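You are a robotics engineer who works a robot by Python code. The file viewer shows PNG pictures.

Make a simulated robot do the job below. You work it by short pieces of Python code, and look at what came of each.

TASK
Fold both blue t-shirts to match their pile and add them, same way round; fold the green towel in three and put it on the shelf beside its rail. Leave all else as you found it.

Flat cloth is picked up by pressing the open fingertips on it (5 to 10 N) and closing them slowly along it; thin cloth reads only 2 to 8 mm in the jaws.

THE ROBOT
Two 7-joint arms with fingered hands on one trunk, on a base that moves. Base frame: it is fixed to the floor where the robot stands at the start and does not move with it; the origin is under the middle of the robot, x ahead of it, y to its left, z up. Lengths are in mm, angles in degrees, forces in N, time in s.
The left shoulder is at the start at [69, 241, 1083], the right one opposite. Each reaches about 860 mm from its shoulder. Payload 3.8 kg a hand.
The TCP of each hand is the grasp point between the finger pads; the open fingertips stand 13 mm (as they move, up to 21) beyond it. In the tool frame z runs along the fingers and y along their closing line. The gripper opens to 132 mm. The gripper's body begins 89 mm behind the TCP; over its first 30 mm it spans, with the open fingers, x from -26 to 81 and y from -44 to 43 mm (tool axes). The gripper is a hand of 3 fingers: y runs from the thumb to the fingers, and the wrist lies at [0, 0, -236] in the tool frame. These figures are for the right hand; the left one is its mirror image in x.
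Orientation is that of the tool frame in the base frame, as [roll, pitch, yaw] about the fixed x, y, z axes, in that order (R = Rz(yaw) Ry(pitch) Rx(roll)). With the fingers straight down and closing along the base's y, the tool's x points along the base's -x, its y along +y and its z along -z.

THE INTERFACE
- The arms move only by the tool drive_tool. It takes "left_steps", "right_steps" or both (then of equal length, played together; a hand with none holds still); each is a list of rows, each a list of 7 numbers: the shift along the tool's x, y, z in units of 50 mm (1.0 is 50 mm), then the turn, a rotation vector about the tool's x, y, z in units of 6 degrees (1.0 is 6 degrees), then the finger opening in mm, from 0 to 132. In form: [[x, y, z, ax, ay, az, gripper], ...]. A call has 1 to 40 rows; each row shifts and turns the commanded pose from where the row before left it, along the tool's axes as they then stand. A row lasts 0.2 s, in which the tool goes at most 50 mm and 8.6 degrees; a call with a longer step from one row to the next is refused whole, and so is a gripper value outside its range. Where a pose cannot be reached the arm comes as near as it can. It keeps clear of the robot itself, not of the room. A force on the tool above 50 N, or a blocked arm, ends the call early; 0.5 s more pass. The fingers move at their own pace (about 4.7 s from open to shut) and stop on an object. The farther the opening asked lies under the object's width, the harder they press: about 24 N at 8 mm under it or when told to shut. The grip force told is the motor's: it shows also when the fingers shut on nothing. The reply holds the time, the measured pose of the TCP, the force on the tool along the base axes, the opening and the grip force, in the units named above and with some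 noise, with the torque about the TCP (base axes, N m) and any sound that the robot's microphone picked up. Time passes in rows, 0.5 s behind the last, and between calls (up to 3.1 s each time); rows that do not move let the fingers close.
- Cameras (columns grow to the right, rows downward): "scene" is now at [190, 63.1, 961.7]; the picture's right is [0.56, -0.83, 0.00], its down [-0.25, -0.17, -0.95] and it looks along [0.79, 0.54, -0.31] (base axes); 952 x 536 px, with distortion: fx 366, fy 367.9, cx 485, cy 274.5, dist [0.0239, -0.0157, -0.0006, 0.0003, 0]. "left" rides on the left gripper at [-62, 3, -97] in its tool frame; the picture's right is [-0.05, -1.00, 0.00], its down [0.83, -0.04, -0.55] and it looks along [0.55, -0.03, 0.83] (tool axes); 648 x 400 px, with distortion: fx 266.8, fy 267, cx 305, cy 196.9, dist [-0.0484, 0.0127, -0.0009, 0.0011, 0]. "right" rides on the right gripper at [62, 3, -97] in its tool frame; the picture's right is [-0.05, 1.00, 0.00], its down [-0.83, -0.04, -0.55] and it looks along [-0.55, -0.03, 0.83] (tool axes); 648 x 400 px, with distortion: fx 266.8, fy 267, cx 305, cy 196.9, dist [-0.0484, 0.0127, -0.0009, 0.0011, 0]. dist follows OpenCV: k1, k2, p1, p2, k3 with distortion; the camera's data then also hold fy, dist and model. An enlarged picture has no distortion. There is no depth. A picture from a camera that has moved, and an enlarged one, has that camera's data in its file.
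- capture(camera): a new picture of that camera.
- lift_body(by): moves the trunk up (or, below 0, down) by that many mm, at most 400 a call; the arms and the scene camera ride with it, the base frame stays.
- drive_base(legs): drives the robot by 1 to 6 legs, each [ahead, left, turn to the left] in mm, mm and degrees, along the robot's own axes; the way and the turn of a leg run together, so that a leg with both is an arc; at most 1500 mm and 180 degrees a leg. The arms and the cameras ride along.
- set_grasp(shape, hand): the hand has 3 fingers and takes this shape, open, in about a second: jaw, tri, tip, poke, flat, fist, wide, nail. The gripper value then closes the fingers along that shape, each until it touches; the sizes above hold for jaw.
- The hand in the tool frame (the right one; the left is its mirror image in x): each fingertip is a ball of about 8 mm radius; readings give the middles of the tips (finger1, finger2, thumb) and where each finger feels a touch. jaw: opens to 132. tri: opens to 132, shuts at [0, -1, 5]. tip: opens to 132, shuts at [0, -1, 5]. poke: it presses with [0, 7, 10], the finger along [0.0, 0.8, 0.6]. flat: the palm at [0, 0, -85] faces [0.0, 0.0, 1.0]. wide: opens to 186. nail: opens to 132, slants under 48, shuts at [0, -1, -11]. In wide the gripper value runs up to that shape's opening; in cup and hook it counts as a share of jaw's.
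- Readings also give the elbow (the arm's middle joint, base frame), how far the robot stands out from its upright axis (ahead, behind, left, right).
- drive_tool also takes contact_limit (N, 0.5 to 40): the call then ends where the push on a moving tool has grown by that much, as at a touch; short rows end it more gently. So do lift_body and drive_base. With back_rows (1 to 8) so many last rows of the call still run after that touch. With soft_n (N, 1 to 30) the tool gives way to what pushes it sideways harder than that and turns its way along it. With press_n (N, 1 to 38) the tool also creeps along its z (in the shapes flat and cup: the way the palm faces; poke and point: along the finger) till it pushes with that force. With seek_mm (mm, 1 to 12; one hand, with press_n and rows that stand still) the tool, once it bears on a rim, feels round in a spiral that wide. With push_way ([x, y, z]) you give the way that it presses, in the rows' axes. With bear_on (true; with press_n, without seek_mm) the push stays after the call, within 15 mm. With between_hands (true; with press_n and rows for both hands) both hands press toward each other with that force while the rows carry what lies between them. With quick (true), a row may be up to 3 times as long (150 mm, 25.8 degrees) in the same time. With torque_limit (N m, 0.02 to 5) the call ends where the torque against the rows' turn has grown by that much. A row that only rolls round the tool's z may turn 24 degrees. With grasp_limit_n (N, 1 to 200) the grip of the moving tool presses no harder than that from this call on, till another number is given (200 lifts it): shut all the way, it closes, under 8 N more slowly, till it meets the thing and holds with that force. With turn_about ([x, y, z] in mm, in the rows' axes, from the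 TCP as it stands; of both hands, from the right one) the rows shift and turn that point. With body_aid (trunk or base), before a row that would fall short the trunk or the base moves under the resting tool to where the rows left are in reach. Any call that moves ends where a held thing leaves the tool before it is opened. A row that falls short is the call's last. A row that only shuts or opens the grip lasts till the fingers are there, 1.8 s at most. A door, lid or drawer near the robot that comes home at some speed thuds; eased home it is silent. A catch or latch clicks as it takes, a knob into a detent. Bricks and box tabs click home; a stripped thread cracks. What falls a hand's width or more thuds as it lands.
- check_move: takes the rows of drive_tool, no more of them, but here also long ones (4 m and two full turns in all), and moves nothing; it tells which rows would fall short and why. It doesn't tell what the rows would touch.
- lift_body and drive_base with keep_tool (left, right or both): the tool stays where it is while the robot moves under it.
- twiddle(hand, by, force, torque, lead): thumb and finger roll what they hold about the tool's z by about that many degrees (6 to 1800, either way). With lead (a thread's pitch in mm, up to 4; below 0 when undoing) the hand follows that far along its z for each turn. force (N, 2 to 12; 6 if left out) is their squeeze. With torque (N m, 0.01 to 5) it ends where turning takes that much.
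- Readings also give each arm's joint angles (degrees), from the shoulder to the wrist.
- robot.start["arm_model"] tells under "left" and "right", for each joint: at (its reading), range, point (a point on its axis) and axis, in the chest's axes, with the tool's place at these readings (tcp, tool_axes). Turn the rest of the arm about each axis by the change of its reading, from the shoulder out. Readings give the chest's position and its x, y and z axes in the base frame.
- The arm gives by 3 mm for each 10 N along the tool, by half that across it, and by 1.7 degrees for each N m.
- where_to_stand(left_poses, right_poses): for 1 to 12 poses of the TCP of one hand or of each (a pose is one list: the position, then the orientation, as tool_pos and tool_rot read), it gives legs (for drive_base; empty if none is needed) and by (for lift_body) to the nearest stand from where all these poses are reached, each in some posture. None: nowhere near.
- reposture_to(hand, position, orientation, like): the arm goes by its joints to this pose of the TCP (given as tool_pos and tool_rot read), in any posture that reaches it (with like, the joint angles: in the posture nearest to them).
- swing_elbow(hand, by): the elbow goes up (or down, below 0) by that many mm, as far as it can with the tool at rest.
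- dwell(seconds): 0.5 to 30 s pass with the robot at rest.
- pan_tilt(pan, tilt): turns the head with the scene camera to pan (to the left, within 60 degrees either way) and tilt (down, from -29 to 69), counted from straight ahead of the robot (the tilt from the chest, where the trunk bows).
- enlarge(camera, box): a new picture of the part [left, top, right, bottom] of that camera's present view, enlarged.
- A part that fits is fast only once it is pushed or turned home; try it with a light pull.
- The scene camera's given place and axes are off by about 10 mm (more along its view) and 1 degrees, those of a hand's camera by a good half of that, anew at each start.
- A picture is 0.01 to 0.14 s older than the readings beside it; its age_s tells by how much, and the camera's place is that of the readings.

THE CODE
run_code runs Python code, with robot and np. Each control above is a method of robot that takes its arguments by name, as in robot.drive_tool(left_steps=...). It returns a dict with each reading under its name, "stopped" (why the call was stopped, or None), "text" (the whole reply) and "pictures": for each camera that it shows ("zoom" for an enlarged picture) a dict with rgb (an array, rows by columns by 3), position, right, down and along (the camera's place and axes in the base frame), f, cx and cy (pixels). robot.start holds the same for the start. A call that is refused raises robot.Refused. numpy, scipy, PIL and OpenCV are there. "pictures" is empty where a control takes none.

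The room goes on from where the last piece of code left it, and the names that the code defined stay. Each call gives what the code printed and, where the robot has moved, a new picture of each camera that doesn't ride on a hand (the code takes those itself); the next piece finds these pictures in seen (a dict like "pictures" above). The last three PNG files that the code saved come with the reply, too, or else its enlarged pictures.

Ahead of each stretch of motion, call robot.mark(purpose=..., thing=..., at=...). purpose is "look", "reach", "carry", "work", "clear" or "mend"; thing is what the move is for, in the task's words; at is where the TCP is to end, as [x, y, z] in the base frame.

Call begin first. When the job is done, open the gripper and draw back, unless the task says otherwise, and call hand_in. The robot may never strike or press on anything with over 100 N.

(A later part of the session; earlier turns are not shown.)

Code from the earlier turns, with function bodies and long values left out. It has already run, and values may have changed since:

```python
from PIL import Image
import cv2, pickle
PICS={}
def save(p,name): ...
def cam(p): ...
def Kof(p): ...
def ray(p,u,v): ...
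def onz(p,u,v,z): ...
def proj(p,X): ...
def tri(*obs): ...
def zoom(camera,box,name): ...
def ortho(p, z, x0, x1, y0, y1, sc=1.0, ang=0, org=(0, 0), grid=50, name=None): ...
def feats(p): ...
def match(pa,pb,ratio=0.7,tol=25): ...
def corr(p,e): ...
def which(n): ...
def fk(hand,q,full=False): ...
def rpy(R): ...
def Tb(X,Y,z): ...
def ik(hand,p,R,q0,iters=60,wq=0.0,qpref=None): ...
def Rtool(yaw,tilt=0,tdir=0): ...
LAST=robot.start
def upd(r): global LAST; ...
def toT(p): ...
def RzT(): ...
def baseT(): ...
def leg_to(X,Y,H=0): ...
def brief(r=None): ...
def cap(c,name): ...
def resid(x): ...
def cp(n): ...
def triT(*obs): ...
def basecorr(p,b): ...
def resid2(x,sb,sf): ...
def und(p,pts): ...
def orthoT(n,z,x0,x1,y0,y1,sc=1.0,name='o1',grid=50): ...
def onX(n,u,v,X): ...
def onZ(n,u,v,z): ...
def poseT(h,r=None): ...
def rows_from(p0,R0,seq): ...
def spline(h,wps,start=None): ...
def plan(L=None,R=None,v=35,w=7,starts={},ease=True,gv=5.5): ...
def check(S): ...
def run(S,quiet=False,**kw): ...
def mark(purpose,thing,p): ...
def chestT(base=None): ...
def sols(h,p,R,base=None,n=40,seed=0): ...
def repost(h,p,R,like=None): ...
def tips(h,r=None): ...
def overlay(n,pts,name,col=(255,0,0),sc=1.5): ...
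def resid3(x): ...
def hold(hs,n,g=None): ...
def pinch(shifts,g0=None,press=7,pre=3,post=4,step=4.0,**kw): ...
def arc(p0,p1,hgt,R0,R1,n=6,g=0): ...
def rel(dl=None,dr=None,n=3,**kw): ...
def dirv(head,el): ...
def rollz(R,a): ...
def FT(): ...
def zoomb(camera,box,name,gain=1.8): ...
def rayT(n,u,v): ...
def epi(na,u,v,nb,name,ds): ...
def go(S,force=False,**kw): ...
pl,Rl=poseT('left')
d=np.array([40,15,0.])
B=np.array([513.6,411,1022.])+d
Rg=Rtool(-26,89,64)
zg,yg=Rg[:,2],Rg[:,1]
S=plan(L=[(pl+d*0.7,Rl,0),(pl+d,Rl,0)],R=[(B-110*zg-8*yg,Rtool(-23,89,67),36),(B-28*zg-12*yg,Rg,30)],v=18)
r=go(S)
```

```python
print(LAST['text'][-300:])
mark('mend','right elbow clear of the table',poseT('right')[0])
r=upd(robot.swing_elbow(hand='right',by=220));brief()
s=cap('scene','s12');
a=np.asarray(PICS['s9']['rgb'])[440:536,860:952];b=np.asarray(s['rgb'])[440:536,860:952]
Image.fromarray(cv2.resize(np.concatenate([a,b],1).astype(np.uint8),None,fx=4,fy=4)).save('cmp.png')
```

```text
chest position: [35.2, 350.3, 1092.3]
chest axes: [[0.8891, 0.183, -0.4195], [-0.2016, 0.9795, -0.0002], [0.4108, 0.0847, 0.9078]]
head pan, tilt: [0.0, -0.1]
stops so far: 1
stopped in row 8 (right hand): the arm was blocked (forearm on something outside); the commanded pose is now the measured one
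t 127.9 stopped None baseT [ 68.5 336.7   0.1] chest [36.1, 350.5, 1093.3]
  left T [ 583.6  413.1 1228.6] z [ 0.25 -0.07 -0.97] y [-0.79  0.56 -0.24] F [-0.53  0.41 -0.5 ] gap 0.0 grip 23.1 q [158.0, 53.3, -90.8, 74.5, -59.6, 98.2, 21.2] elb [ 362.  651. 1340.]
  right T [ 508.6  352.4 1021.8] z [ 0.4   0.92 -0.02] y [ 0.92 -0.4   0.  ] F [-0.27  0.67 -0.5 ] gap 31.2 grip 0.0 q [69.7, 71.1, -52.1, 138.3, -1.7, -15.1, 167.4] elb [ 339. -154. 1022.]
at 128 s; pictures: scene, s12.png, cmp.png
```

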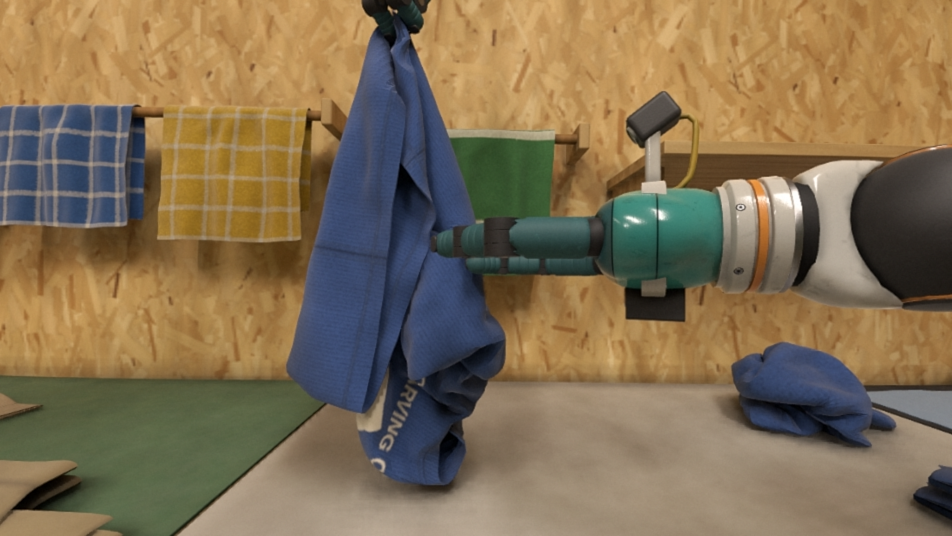

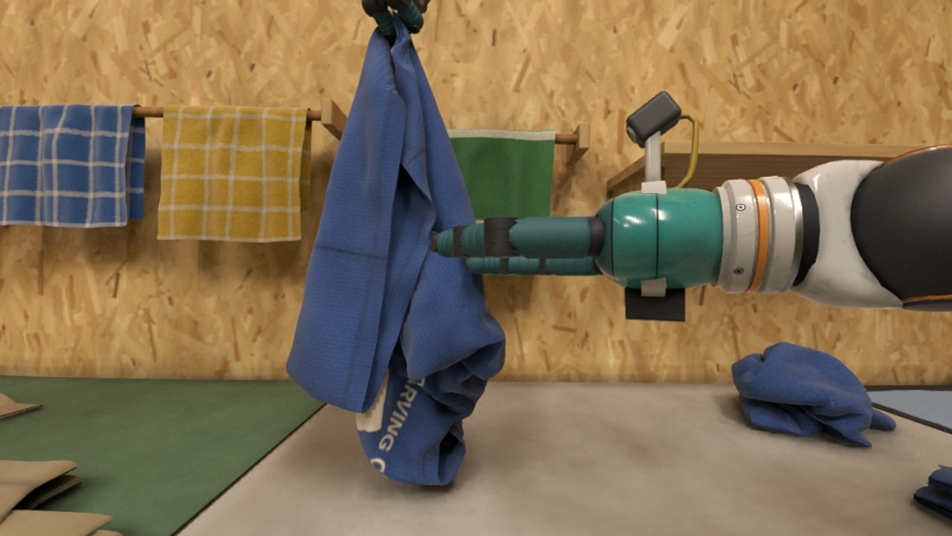

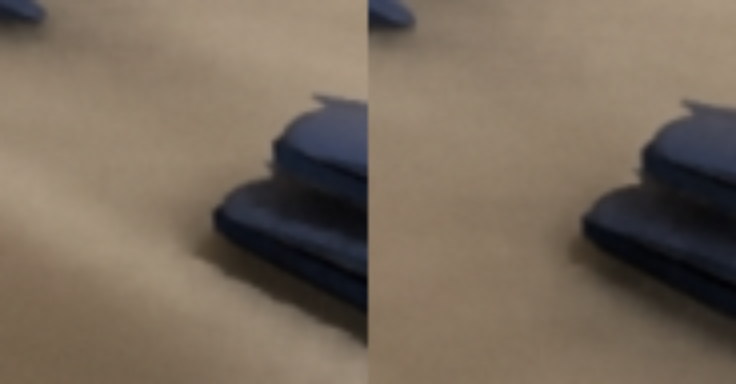

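```python
zoomb('right',[250,80,390,190],'z2',1.8);zoomb('scene',[330,210,470,290],'z1',1.4);
```

```text
at 128 s; pictures: z2.png, z1.png
```

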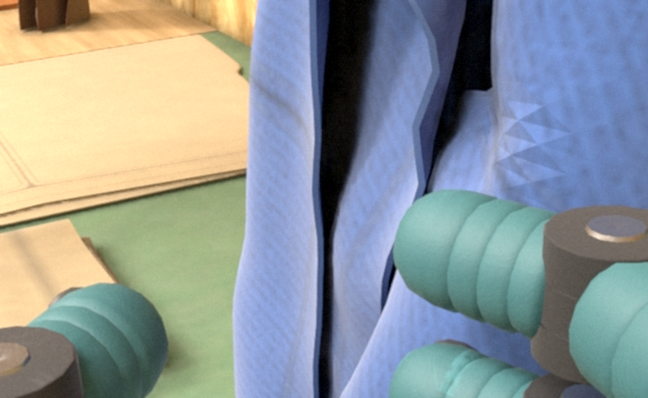

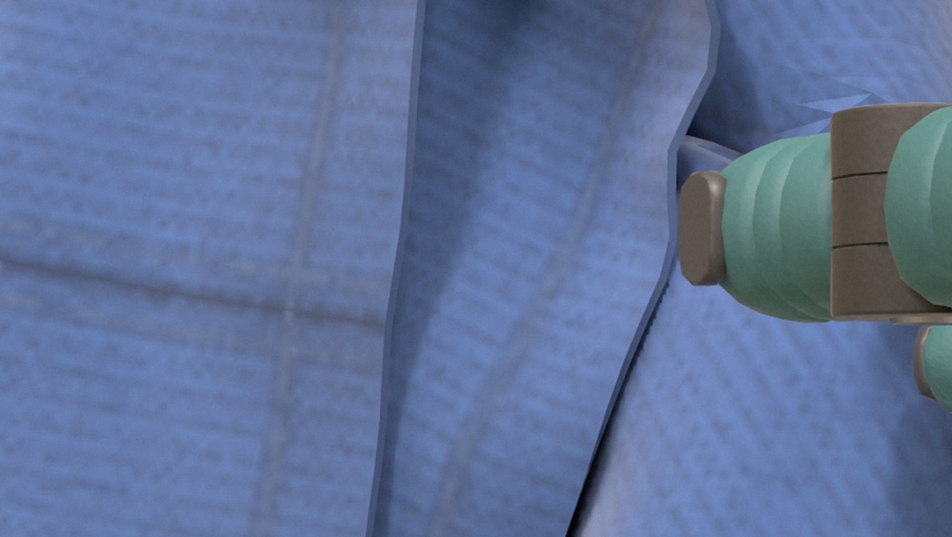

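```python
B,e=triT(('z1',389,326),('z2',316,146));print(B,e)
print('2nd edge',triT(('z1',675,150),('z2',418,125)),triT(('z1',668,278),('z2',420,190)),'stitch',triT(('z1',288,312),('z2',297,120)))
print(tips('right'))
p,Rg=poseT('right');zg,yg=Rg[:,2],Rg[:,1]
print('B in tool',Rg.T@(B-p))
```

```text
[ 549.  423. 1018.] [1.2, 1.2]
2nd edge (array([ 548.,  387., 1036.]), [2.9, 2.9]) (array([ 551.,  389., 1022.]), [1.3, 1.3]) stitch (array([ 551.,  436., 1020.]), [1.2, 1.2])
[[ 532.8   347.65 1033.82]
 [ 531.4   347.9  1009.33]
 [ 487.61  366.84 1022.2 ]]
B in tool [-2.39  8.77 80.9 ]
at 128 s; pictures: none, as the robot has not moved
```

```python
W=[(p+Rg@np.array(t,float),Rg,30) for t in ((-1,-13,28),(-2,-13,50),(-2,-5,76),(-2,-2,99))]
r=go(plan(R=W,v=14))
if r:
    zoomb('right',[220,90,420,250],'z2',1.8);zoomb('scene',[310,190,490,300],'z1',1.4);
```

```text
t 131.1 stopped None baseT [ 68.5 336.7   0.1] chest [36.1, 350.5, 1092.2]
  left T [ 583.5  413.  1228.6] z [ 0.25 -0.07 -0.97] y [-0.79  0.56 -0.24] F [-0.47  0.71 -0.9 ] gap 0.0 grip 23.9 q [158.2, 53.2, -90.7, 74.4, -59.6, 98.4, 21.2] elb [ 363.  651. 1339.]
  right T [ 547.7  442.5 1018.1] z [ 0.4   0.92 -0.02] y [ 0.92 -0.4  -0.  ] F [-0.2   0.55 -0.6 ] gap 29.9 grip 0.1 q [77.1, 50.7, -54.5, 125.5, 13.4, -22.8, 147.2] elb [403. -65. 974.]
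at 132 s; pictures: scene, z2.png, z1.png
```

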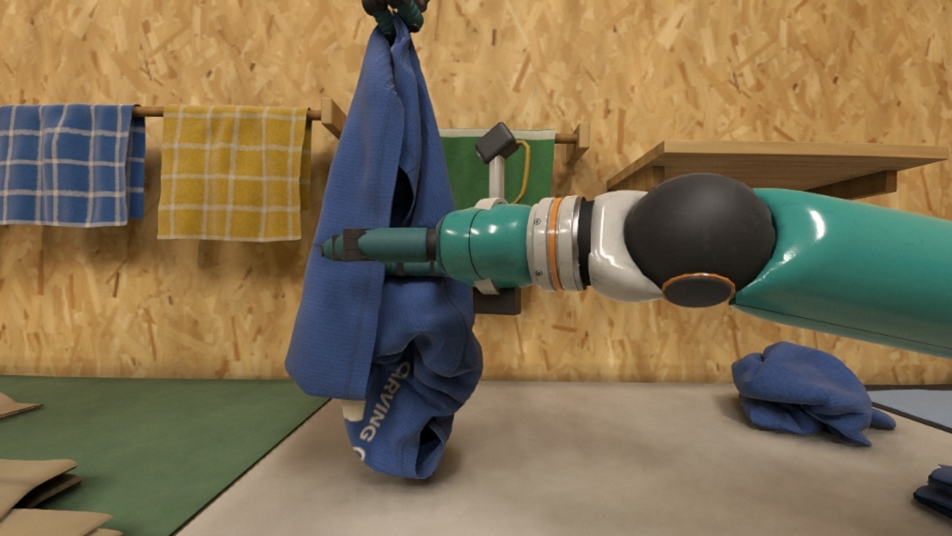

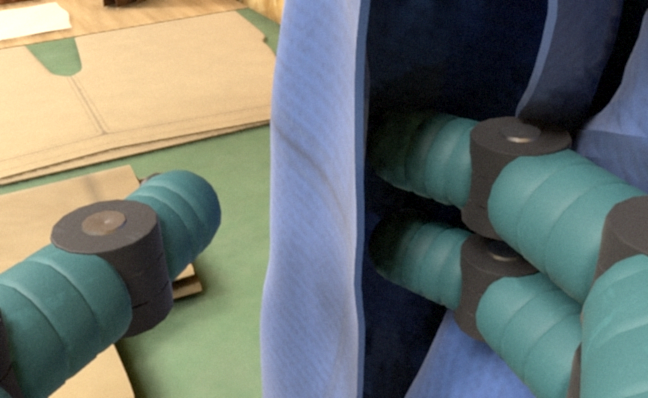

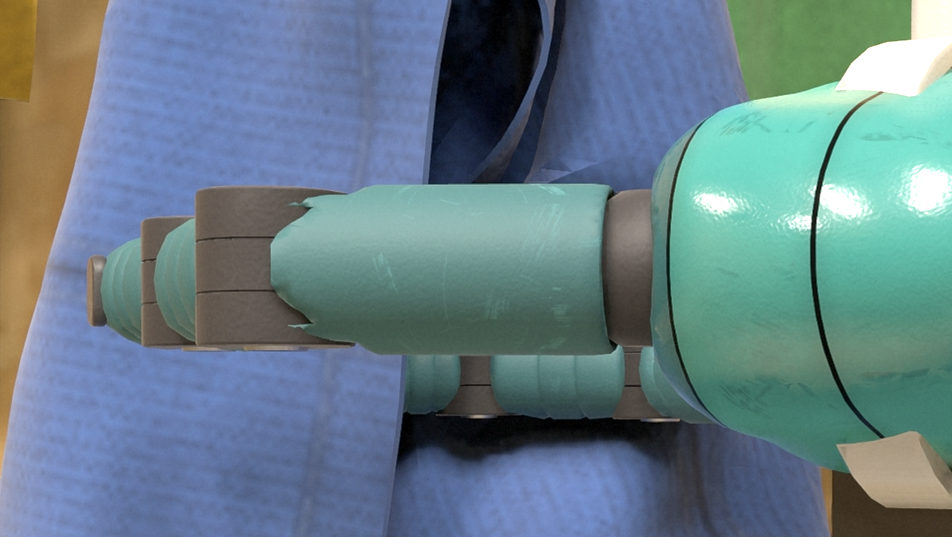

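```python
p,R=poseT('right')
mark('mend','hem corner of the blue t-shirt',p)
S={'right':[(p,R,0)]*2};r=run(S);print(r['right_fingertips'])
zoomb('right',[220,90,420,250],'z2',1.8)
def predict(h,seq,q0=None,base=None,verbose=True):
    c,C=chestT(base);q=np.array(q0 if q0 is not None else LAST[h+'_joint angles'],float);out=[]
    for p,R,g in seq:
        q,e=ik(h,C.T@(np.array(p)-c),C.T@R,q,iters=25);pts=fk(h,q,True)[2]
        out.append((q.copy(),e,C@pts[3]+c,C@pts[5]+c))
    if verbose:
        el=np.array([o[2] for o in out]);print(h,'max err',round(max(o[1] for o in out),1),'lowest elbow',el[el[:,2].argmin()].round(0),'end elbow',el[-1].round(0),'end q',out[-1][0].round(0))
    return out
p0=np.array([461.6,272.4,1029.1]);p1=np.array([508.6,352.5,1022.1])
predict('right',[(p0+(p1-p0)*t,Rtool(-22-2*t,88.5,68-2*t),0) for t in np.linspace(0.1,1,10)],q0=[30.1,53.7,-0.1,143.8,87.8,-35.8,74.0]);
```

```text
t 134.4 stopped None baseT [ 68.5 336.7   0.1] chest [36.1, 350.5, 1092.2]
  left T [ 583.5  413.  1228.5] z [ 0.25 -0.07 -0.97] y [-0.79  0.56 -0.24] F [-0.37  0.69 -1.  ] gap 0.0 grip 24.1 q [158.2, 53.2, -90.7, 74.4, -59.6, 98.4, 21.2] elb [ 363.  651. 1339.]
  right T [ 547.8  442.5 1018.2] z [ 0.4   0.92 -0.02] y [ 0.92 -0.4  -0.  ] F [-0.1   0.53 -0.6 ] gap 0.0 grip 24.4 q [77.1, 50.7, -54.5, 125.5, 13.4, -22.8, 147.2] elb [403. -65. 974.]
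[[12.4, 4.6, 5.4], [-11.7, 3.2, 4.6], [0.6, -1.6, 3.9]]
right max err 3.3 lowest elbow [284. -48. 831.] end elbow [284. -48. 831.] end q [ 44.  34. -13. 137.  61. -46.  85.]
at 134 s; pictures: scene, z2.png
```

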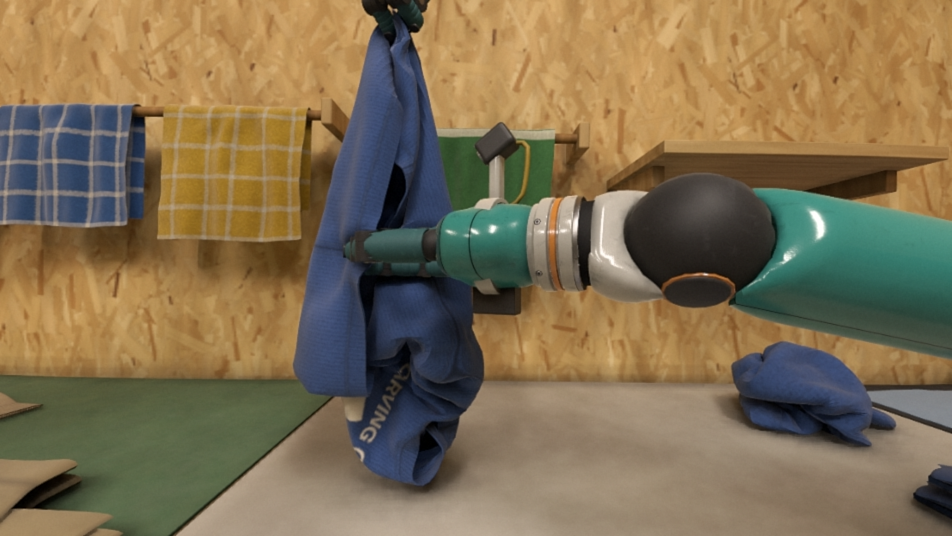

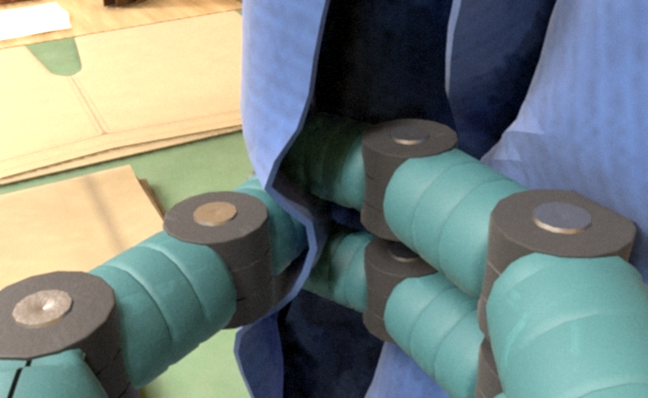

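```python
def pred(S,**kw):
    return {h:predict(h,s,**kw) for h,s in S.items()}
Rw=[((552,375,1090),Rtool(15,62,60),0),((555,305,1190),Rtool(60,38,35),0)]
Lw=[((580,460,1185),Rtool(125,18,-40),0),((570,478,1130),Rtool(90,22,-70),0)]
S1=plan(L=Lw,R=Rw,v=28);print(len(S1['left']),check(S1).split('\n')[0]);P1=pred(S1)
st={h:S1[h][-1] for h in S1}
Rl2=Rtool(15,72,-75)
Rw2=[((555,300,1200),Rtool(65,36,30),0),((555,285,1260),Rtool(80,35,10),0),((555,280,1300),Rtool(90,35,0),0)]
Lw2=[((568,484,1128),Rtool(90,22,-70),40),((540,520,1080),Rtool(50,45,-75),55),((520,480,1010),Rl2,55)]
S2=plan(L=Lw2,R=Rw2,v=30,starts=st)
SS={h:(S1[h]+S2[h])[1::2] for h in S1};print(len(S2['left']),check(SS).split('\n')[0]);P2={h:predict(h,S1[h]+S2[h]) for h in S1}
```

```text
17 every row is in reach
left max err 0.3 lowest elbow [ 352.  774. 1256.] end elbow [ 352.  774. 1256.] end q [139.  76. -81.  96. -56.  84. -36.]
right max err 0.2 lowest elbow [408. -72. 996.] end elbow [ 308.  -48. 1350.] end q [ 169.   68. -105.  109.  115.  -60.   15.]
22 every row is in reach
left max err 0.3 lowest elbow [ 234.  882. 1139.] end elbow [ 234.  882. 1139.] end q [  63.  100.  -43.  125.  -12.   30. -171.]
right max err 0.3 lowest elbow [408. -72. 996.] end elbow [ 321.   24. 1375.] end q [169.  54. -90.  85. 109. -96. -25.]
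at 134 s; pictures: scene
```

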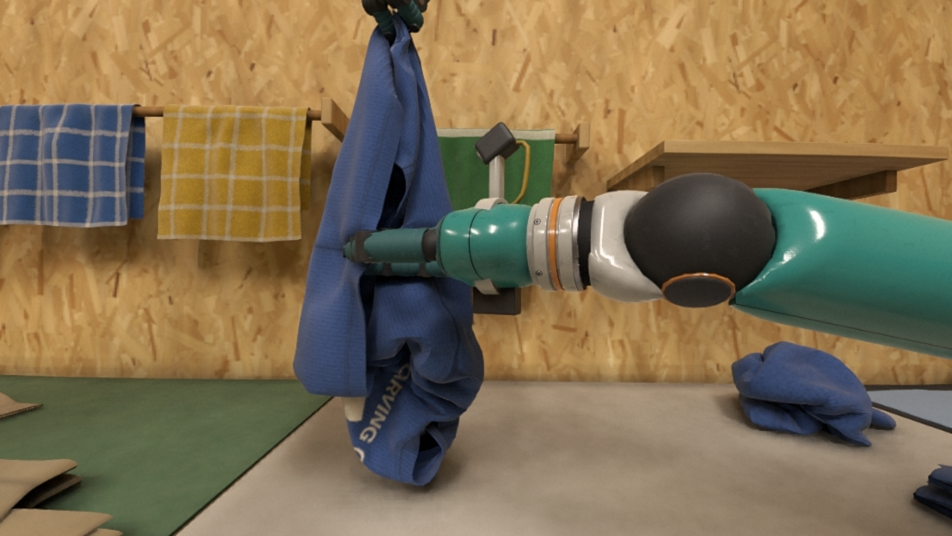

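```python
mark('mend','blue t-shirt, to spread it again',(555,280,1300))
r=run({h:S1[h]+S2[h] for h in S1})
cap('left','left11');cap('scene','s13');zoomb('scene',[420,200,700,460],'z1',1.4);
```

```text
t 144.0 stopped None baseT [ 68.5 336.7   0.1] chest [35.6, 350.5, 1093.1]
  left T [ 519.   479.8 1010. ] z [ 0.25 -0.92 -0.31] y [0.97 0.26 0.  ] F [ 0.06  0.29 -0.6 ] gap 54.1 grip 0.0 q [37.1, 69.7, 2.0, 123.2, -60.8, 51.1, -129.2] elb [239. 864. 973.]
  right T [ 554.5  280.6 1299.7] z [ 0.57 -0.   -0.82] y [ 0.01  1.   -0.  ] F [ 0.45  0.72 -1.  ] gap 0.0 grip 24.3 q [160.9, 53.2, -76.8, 84.8, 102.1, -103.3, -22.2] elb [ 349.   26. 1355.]
at 145 s; pictures: scene, left11.png, s13.png, z1.png
```

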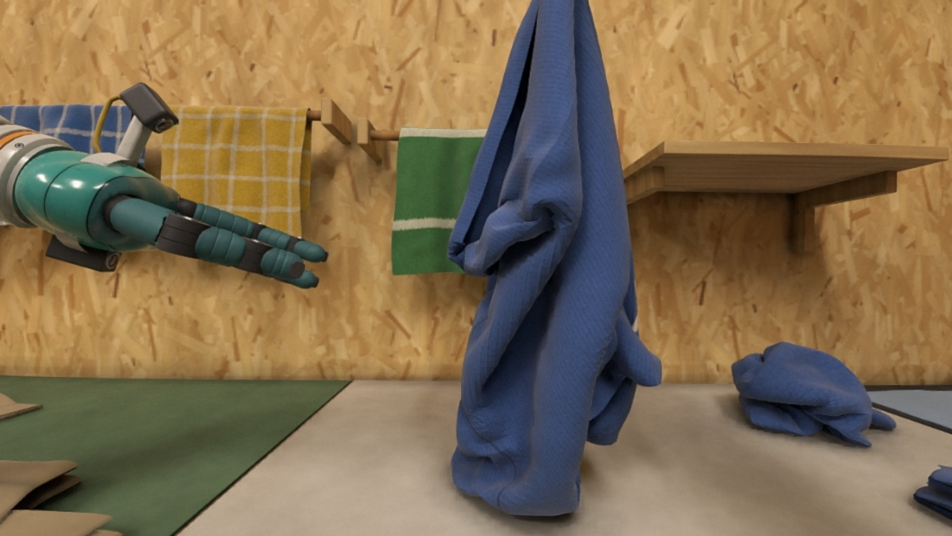

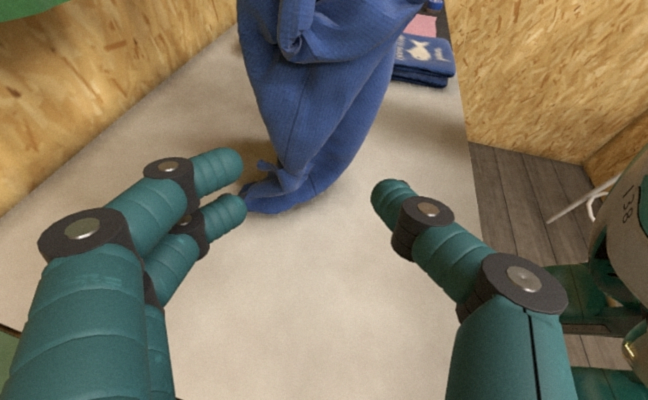

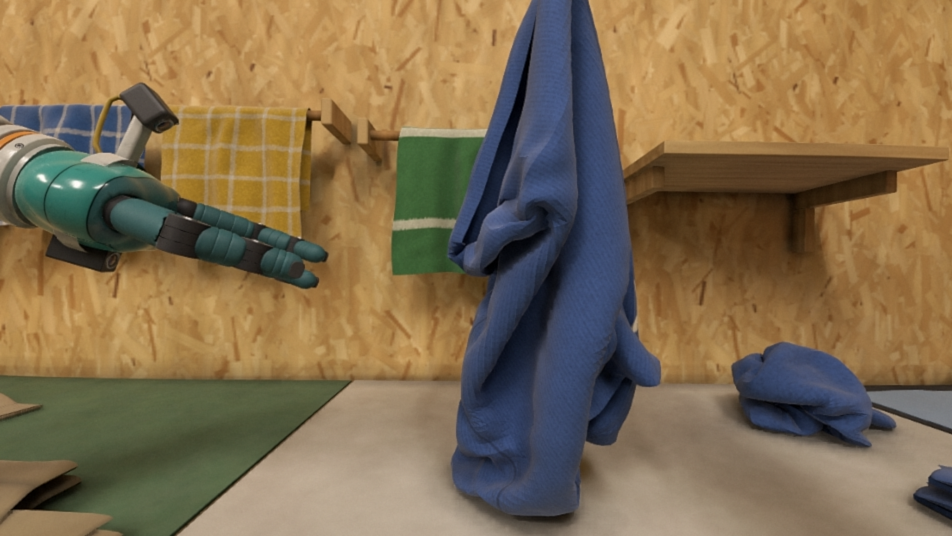

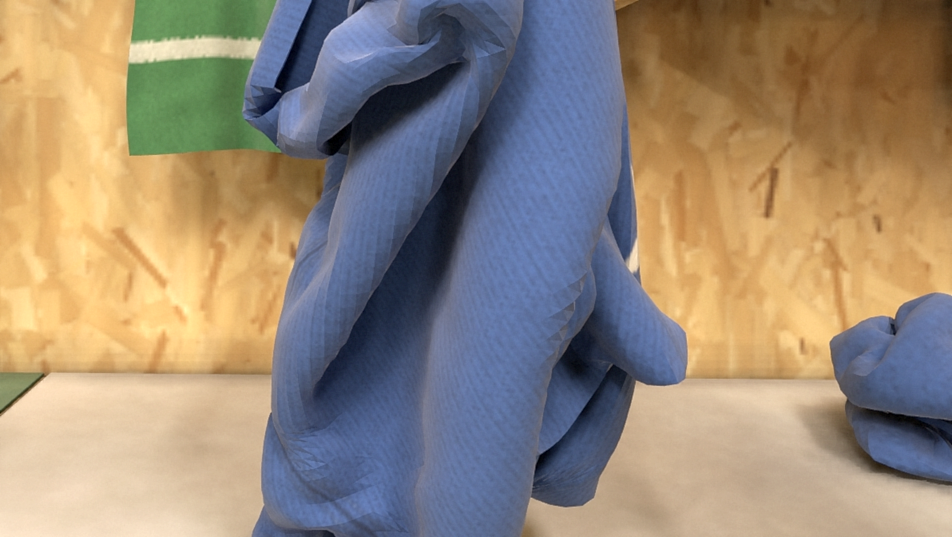

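```python
zoomb('scene',[430,170,600,290],'z1',1.5);zoomb('left',[230,0,380,100],'z2',1.6);zoomb('scene',[440,0,640,200],'z3',1.5);
```

```text
at 145 s; pictures: z1.png, z2.png, z3.png
```

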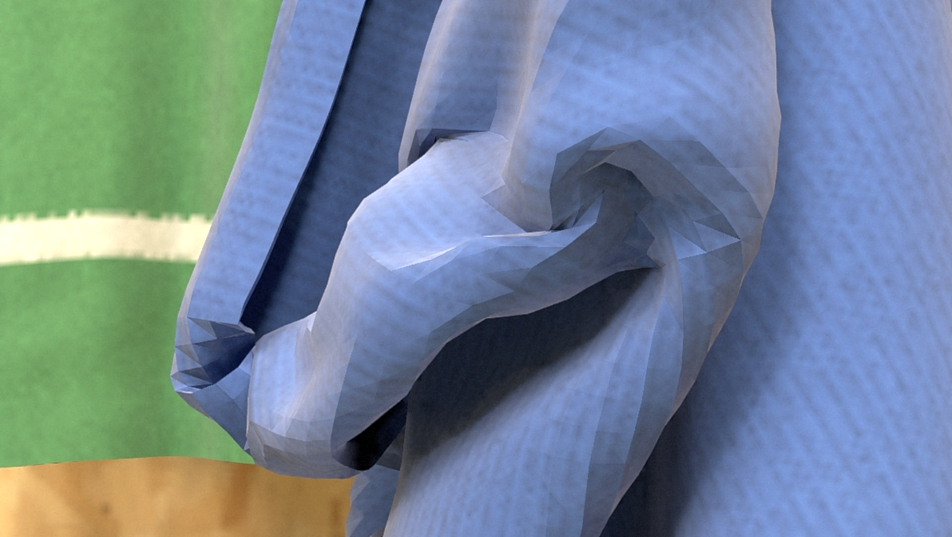

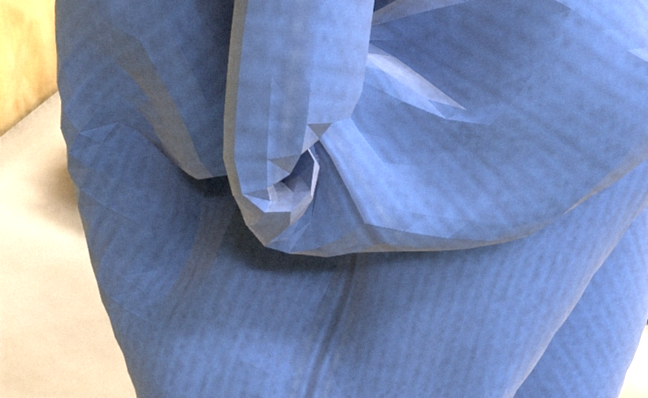

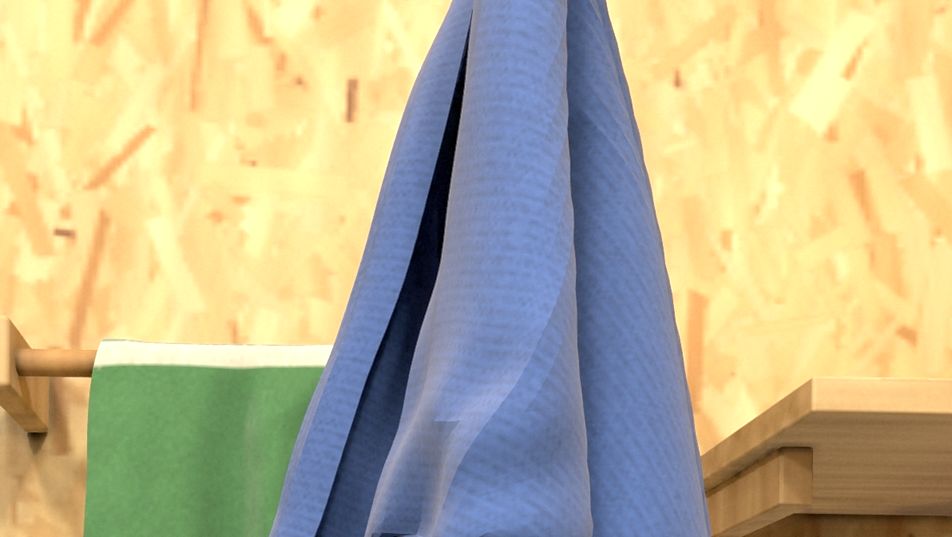

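```python
K,e=triT(('z1',250,333),('z2',316,150));print('turn',K,e, triT(('z1',172,380),('z2',243,200)))
Rl3=Rtool(15,80,-75)
S=plan(L=[((535,440,1075),Rl3,40),((545,420,1090),Rl3,30)],v=25);pred(S)
mark('mend','tucked hem corner of the blue t-shirt',(545,420,1090))
r=go(S)
if r: cap('left','left12');zoomb('left',[210,30,450,220],'z2',1.6)
```

```text
turn [ 558.  360. 1029.] [0.8, 0.8] (array([ 567.,  375., 1022.]), [1.5, 1.5])
left max err 0.3 lowest elbow [244. 863. 975.] end elbow [306. 838. 990.] end q [  56.   67.   -8.  122.  -65.   44. -117.]
t 146.8 stopped None baseT [ 68.5 336.7   0.1] chest [35.7, 350.5, 1092.7]
  left T [ 545.6  419.6 1089.2] z [ 0.25 -0.95 -0.18] y [ 0.97  0.25 -0.01] F [-0.78  0.67 -0.8 ] gap 29.1 grip 0.0 q [56.4, 67.5, -8.7, 121.5, -64.0, 44.0, -117.6] elb [307. 839. 992.]
  right T [ 554.5  280.4 1299.7] z [ 0.57 -0.01 -0.82] y [ 0.01  1.   -0.  ] F [ 0.02  0.61 -0.6 ] gap 0.0 grip 23.8 q [161.5, 53.3, -77.7, 84.8, 102.5, -102.8, -22.2] elb [ 347.   26. 1356.]
at 147 s; pictures: scene, left12.png, z2.png
```

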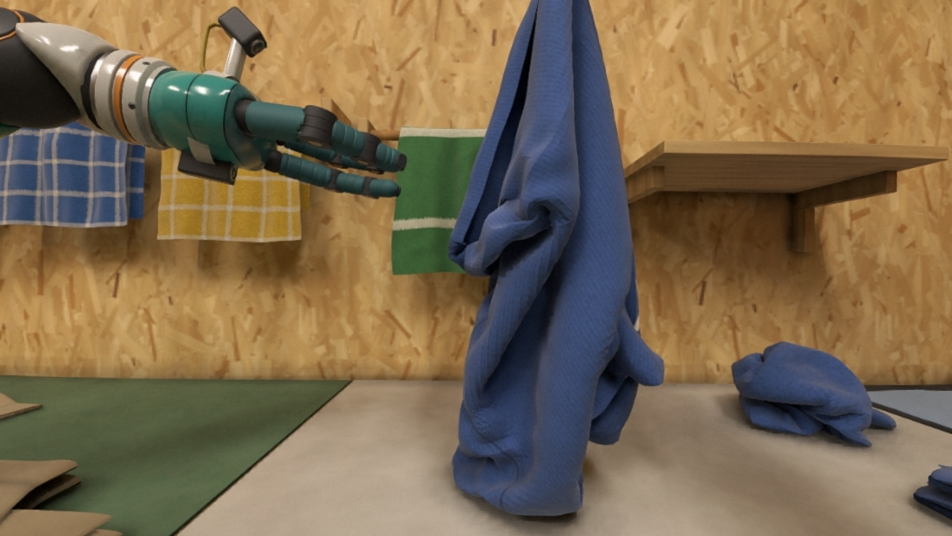

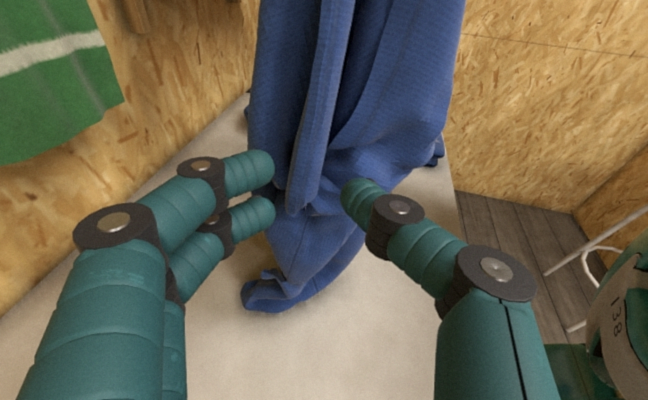

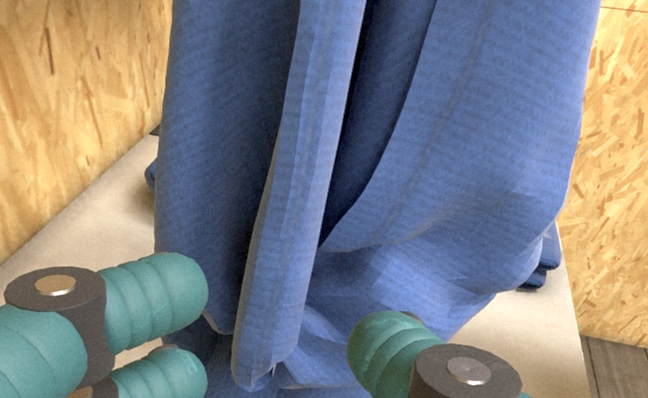

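```python
zoomb('scene',[440,90,600,280],'z1',1.5);zoomb('left',[240,0,420,150],'z2',1.6)
for uv in ((352,10),(340,60),(331,130)): pass
def epis(na,pts,nb,name,ds):
    im=np.array(Image.open(name+'.png'));cols=[(255,0,0),(255,255,0),(0,255,0),(255,0,255)]
    for (u,v),c in zip(pts,cols):
        o,w=rayT(na,u,v);P=[o+w*d for d in ds];print((u,v),o.round(0),w.round(3))
        for d,(a,b) in zip(ds,proj(cp(nb),[Tb(*p) for p in P])):
            cv2.circle(im,(int(a),int(b)),2,c,-1)
            if d%20==0: cv2.putText(im,str(d),(int(a)-10,int(b)-6),0,0.35,c,1)
    Image.fromarray(im).save(name+'e.png')
epis('left12',[(341,62),(365,62),(333,118),(341,130)],'z1','z1',list(range(150,260,10)))
```

```text
(341, 62) [ 527.  501. 1170.] [ 0.13 -0.95 -0.28]
(365, 62) [ 527.  501. 1170.] [ 0.05 -0.96 -0.27]
(333, 118) [ 527.  501. 1170.] [ 0.12 -0.88 -0.45]
(341, 130) [ 527.  501. 1170.] [ 0.09 -0.87 -0.48]
at 147 s; pictures: z1.png, z2.png, z1e.png
```

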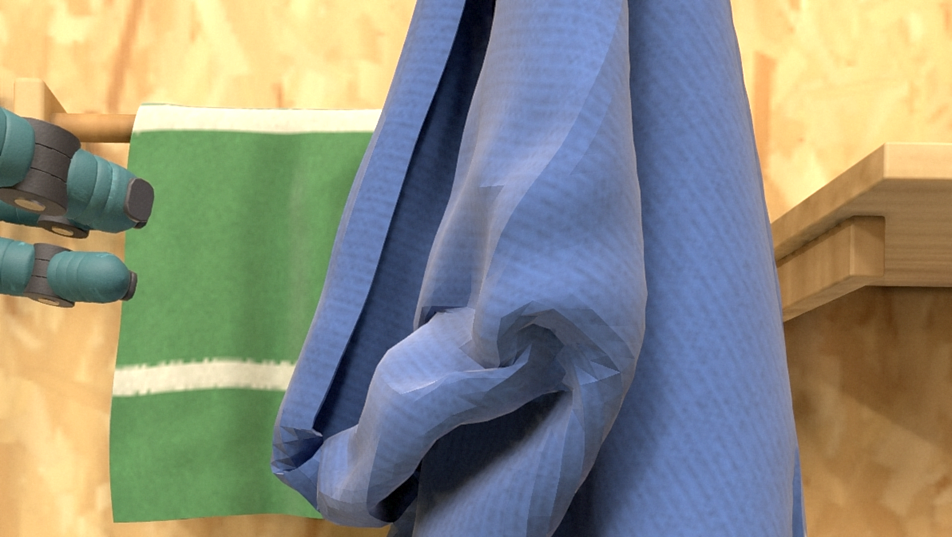

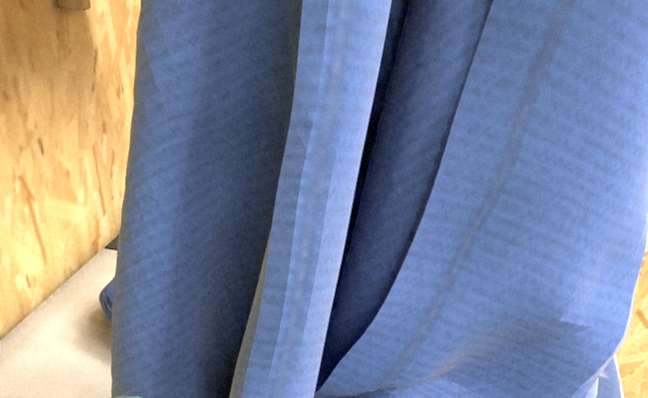

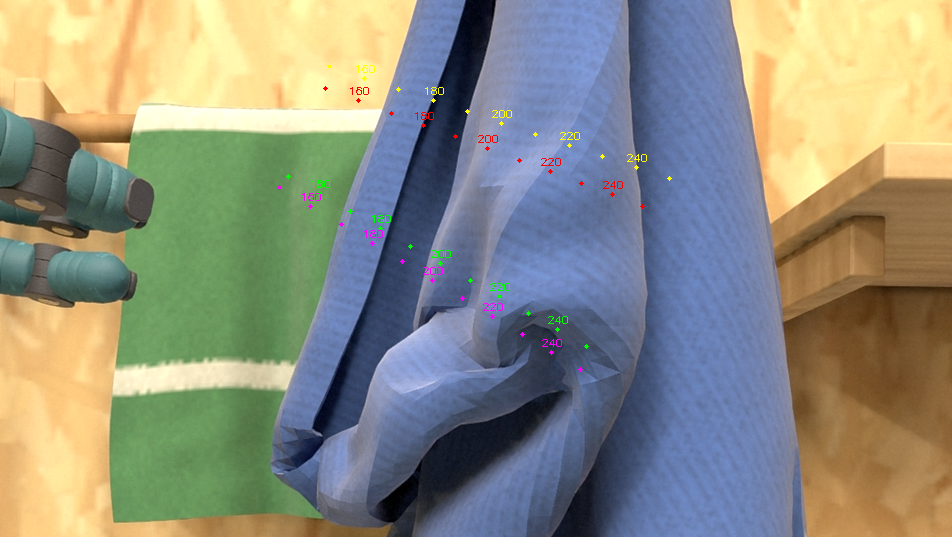

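```python
Rh=Rtool(118,58,-62);print(Rh)
def by_thumb(t,R,g): return (np.array(t,float)-R@np.array([0,-(g/2+9),4.5]),R,g)
W=[((515,425,1080),Rtool(70,68,-68),85),by_thumb((518,350,1126),Rh,125)]
S=plan(L=W,v=25,w=8);pred(S);print(len(S['left']))
r=go(S)
if r: print(tips('left'));cap('left','left12');zoomb('scene',[400,70,600,290],'z1',1.5)
```

```text
[[-0.88 -0.25  0.4 ]
 [-0.47  0.47 -0.75]
 [ 0.   -0.85 -0.53]]
left max err 0.3 lowest elbow [304. 842. 996.] end elbow [ 324.  844. 1125.] end q [ 88.  83. -37. 139. -91.  46.  24.]
19
t 151.5 stopped None baseT [ 68.5 336.7   0.1] chest [36.2, 350.6, 1091.5]
  left T [ 498.7  387.4 1068. ] z [ 0.4  -0.75 -0.53] y [-0.25  0.47 -0.85] F [-0.37  0.18 -0.3 ] gap 125.1 grip 0.0 q [87.6, 82.7, -35.4, 138.6, -91.5, 47.7, 24.2] elb [ 326.  843. 1120.]
  right T [ 554.5  280.5 1299.8] z [ 0.57 -0.01 -0.82] y [ 0.01  1.   -0.  ] F [ 0.12  1.1  -0.6 ] gap 0.0 grip 24.3 q [161.7, 53.2, -77.6, 84.6, 102.5, -102.9, -22.3] elb [ 347.   26. 1355.]
[[ 494.02  422.59 1004.48]
 [ 473.33  410.81 1004.65]
 [ 519.06  350.66 1127.38]]
at 152 s; pictures: scene, left12.png, z1.png
```

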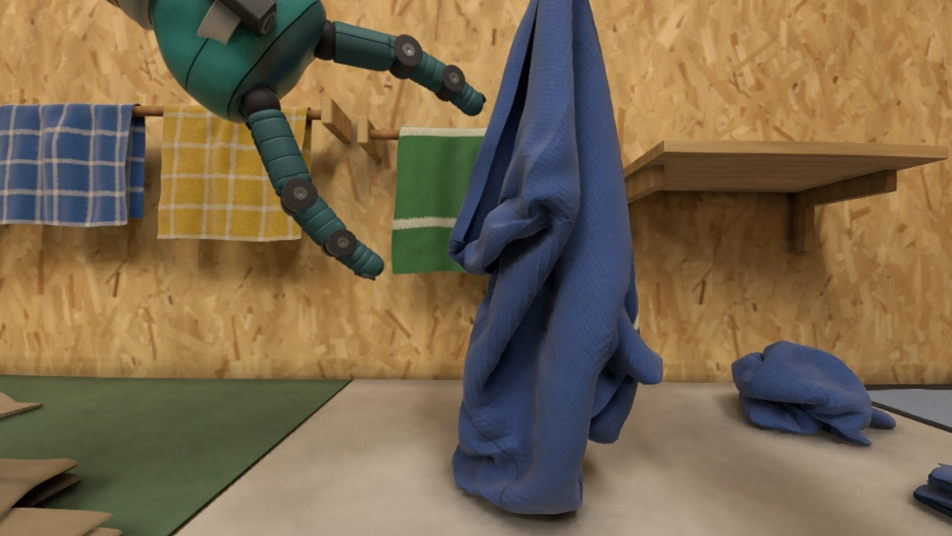

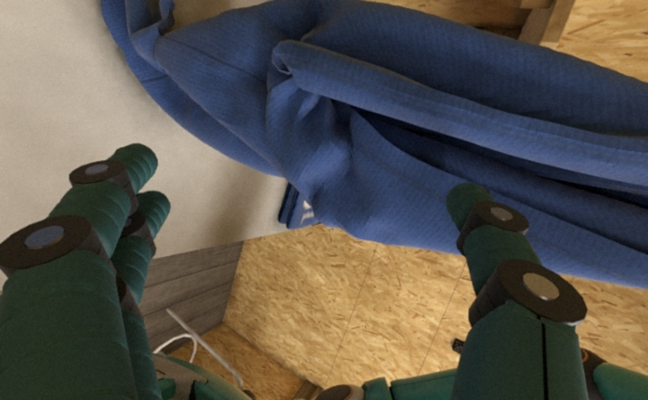

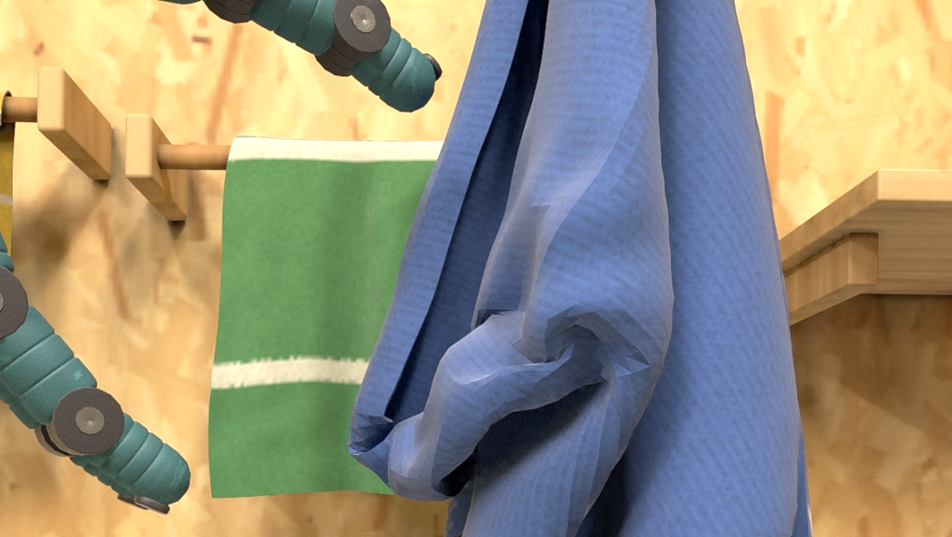

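```python
W=[by_thumb(t,Rh,125) for t in ((541,326,1124),(548,302,1114),(550,284,1098))]
S=plan(L=W,v=12);pred(S)
r=go(S)
if r: cap('left','left12');zoomb('scene',[420,70,620,330],'z1',1.5)
```

```text
left max err 0.3 lowest elbow [ 395.  783. 1085.] end elbow [ 395.  783. 1085.] end q [  93.   66.  -45.  132. -108.   53.   32.]
t 153.8 stopped None baseT [ 68.5 336.7   0.1] chest [35.9, 350.2, 1092.4]
  left T [ 530.8  320.3 1040.3] z [ 0.4  -0.75 -0.53] y [-0.25  0.47 -0.85] F [0.06 0.29 0.  ] gap 125.3 grip 0.1 q [92.2, 65.7, -45.1, 132.2, -108.1, 52.5, 31.6] elb [ 395.  783. 1085.]
  right T [ 554.5  280.3 1299.7] z [ 0.57 -0.01 -0.82] y [ 0.01  1.   -0.  ] F [ 0.16  0.78 -0.6 ] gap 0.0 grip 24.1 q [161.5, 53.3, -77.7, 84.8, 102.5, -102.8, -22.2] elb [ 347.   26. 1356.]
at 155 s; pictures: scene, left12.png, z1.png
```

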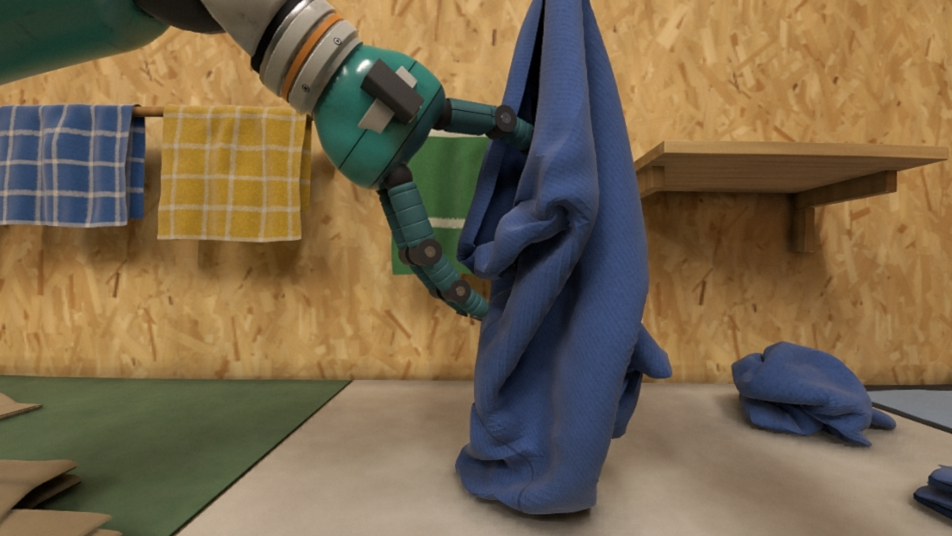

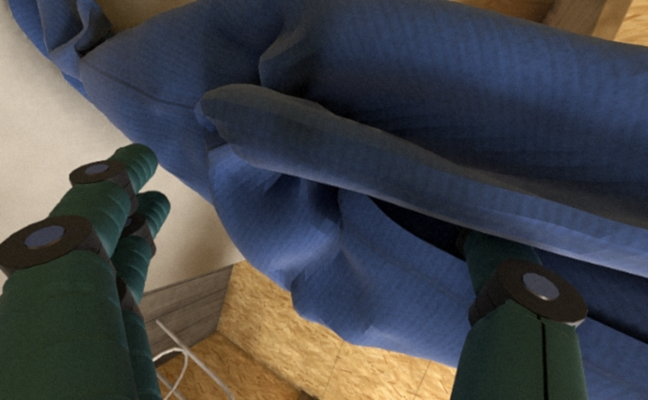

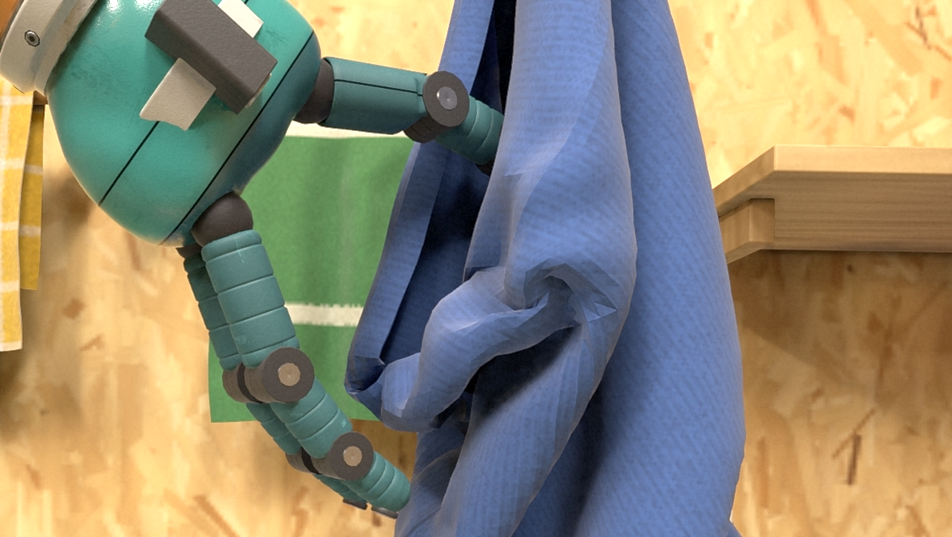

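```python
W=[by_thumb((549,286,1040),Rh,110),by_thumb((547,296,975),Rh,90)]
S=plan(L=W,v=10);pred(S)
r=go(S,contact_limit=6)
if r: print(tips('left'));cap('left','left12');zoomb('scene',[400,130,660,400],'z1',1.5)
```

```text
left max err 0.2 lowest elbow [ 376.  792. 1019.] end elbow [ 376.  792. 1019.] end q [  78.   63.  -52.  133. -126.   45.   31.]
t 159.9 stopped None baseT [ 68.5 336.7   0.1] chest [36.3, 350.4, 1091.3]
  left T [531.3 325.3 931.3] z [ 0.4  -0.75 -0.53] y [-0.25  0.47 -0.85] F [0.   0.51 0.2 ] gap 90.5 grip 0.1 q [78.6, 63.8, -52.1, 133.2, -125.7, 44.9, 31.4] elb [ 376.  792. 1021.]
  right T [ 554.5  280.4 1299.7] z [ 0.57 -0.01 -0.82] y [ 0.01  1.   -0.  ] F [ 0.12  1.1  -0.9 ] gap 0.0 grip 24.5 q [161.7, 53.2, -77.6, 84.5, 102.5, -103.0, -22.4] elb [ 347.   26. 1355.]
[[531.54 351.02 883.26]
 [509.9  340.39 883.15]
 [547.59 297.2  974.79]]
at 161 s; pictures: scene, left12.png, z1.png
```

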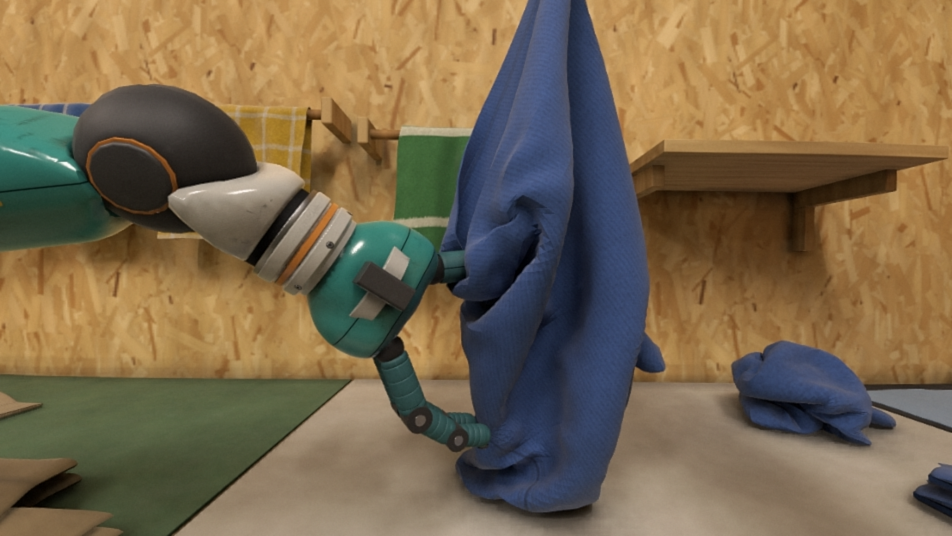

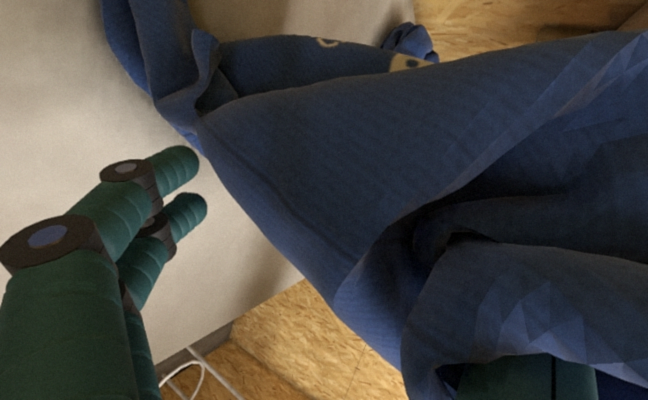

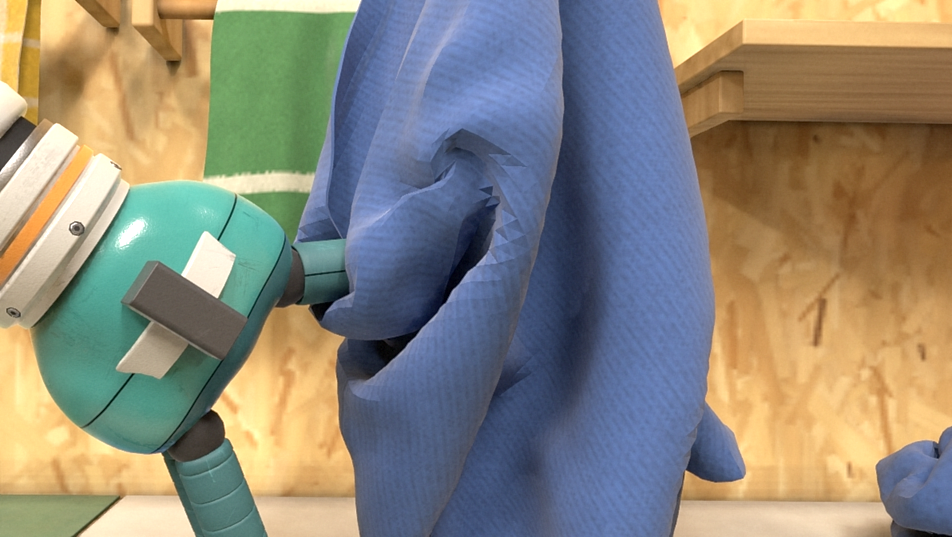

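```python
Rh2=Rtool(118,66,-62)
W=[by_thumb((547,305,945),Rh,75),by_thumb((545,312,912),Rh2,62)]
S=plan(L=W,v=10);pred(S)
r=go(S,contact_limit=5)
if r: print(tips('left'));cap('left','left12');zoomb('scene',[400,160,680,460],'z1',1.5)
```

```text
left max err 0.2 lowest elbow [339. 804. 966.] end elbow [339. 804. 966.] end q [  64.   62.  -52.  130. -140.   31.   29.]
t 163.6 stopped stopped in row 7 (left hand): the force on the tool changed by as much as was asked; the commanded pose now lies on the row's line, as far along as the tool got baseT [ 68.5 336.7   0.1] chest [36.2, 350.4, 1091.6]
  left T [535.6 328.7 883.5] z [ 0.42 -0.8  -0.43] y [-0.2   0.38 -0.9 ] F [ 0.19 -1.06  3.9 ] gap 62.7 grip 0.0 q [66.0, 62.1, -52.5, 130.4, -138.4, 33.1, 29.1] elb [346. 803. 973.]
  right T [ 555.3  280.4 1296.7] z [ 0.57 -0.   -0.82] y [0.01 1.   0.  ] F [-0.15  1.77 -4.9 ] gap 0.0 grip 23.9 q [161.4, 53.3, -77.6, 85.1, 102.4, -102.6, -22.0] elb [ 348.   24. 1354.]
[[541.37 345.13 845.91]
 [519.56 334.19 845.95]
 [544.67 310.24 918.48]]
at 164 s; pictures: scene, left12.png, z1.png
```

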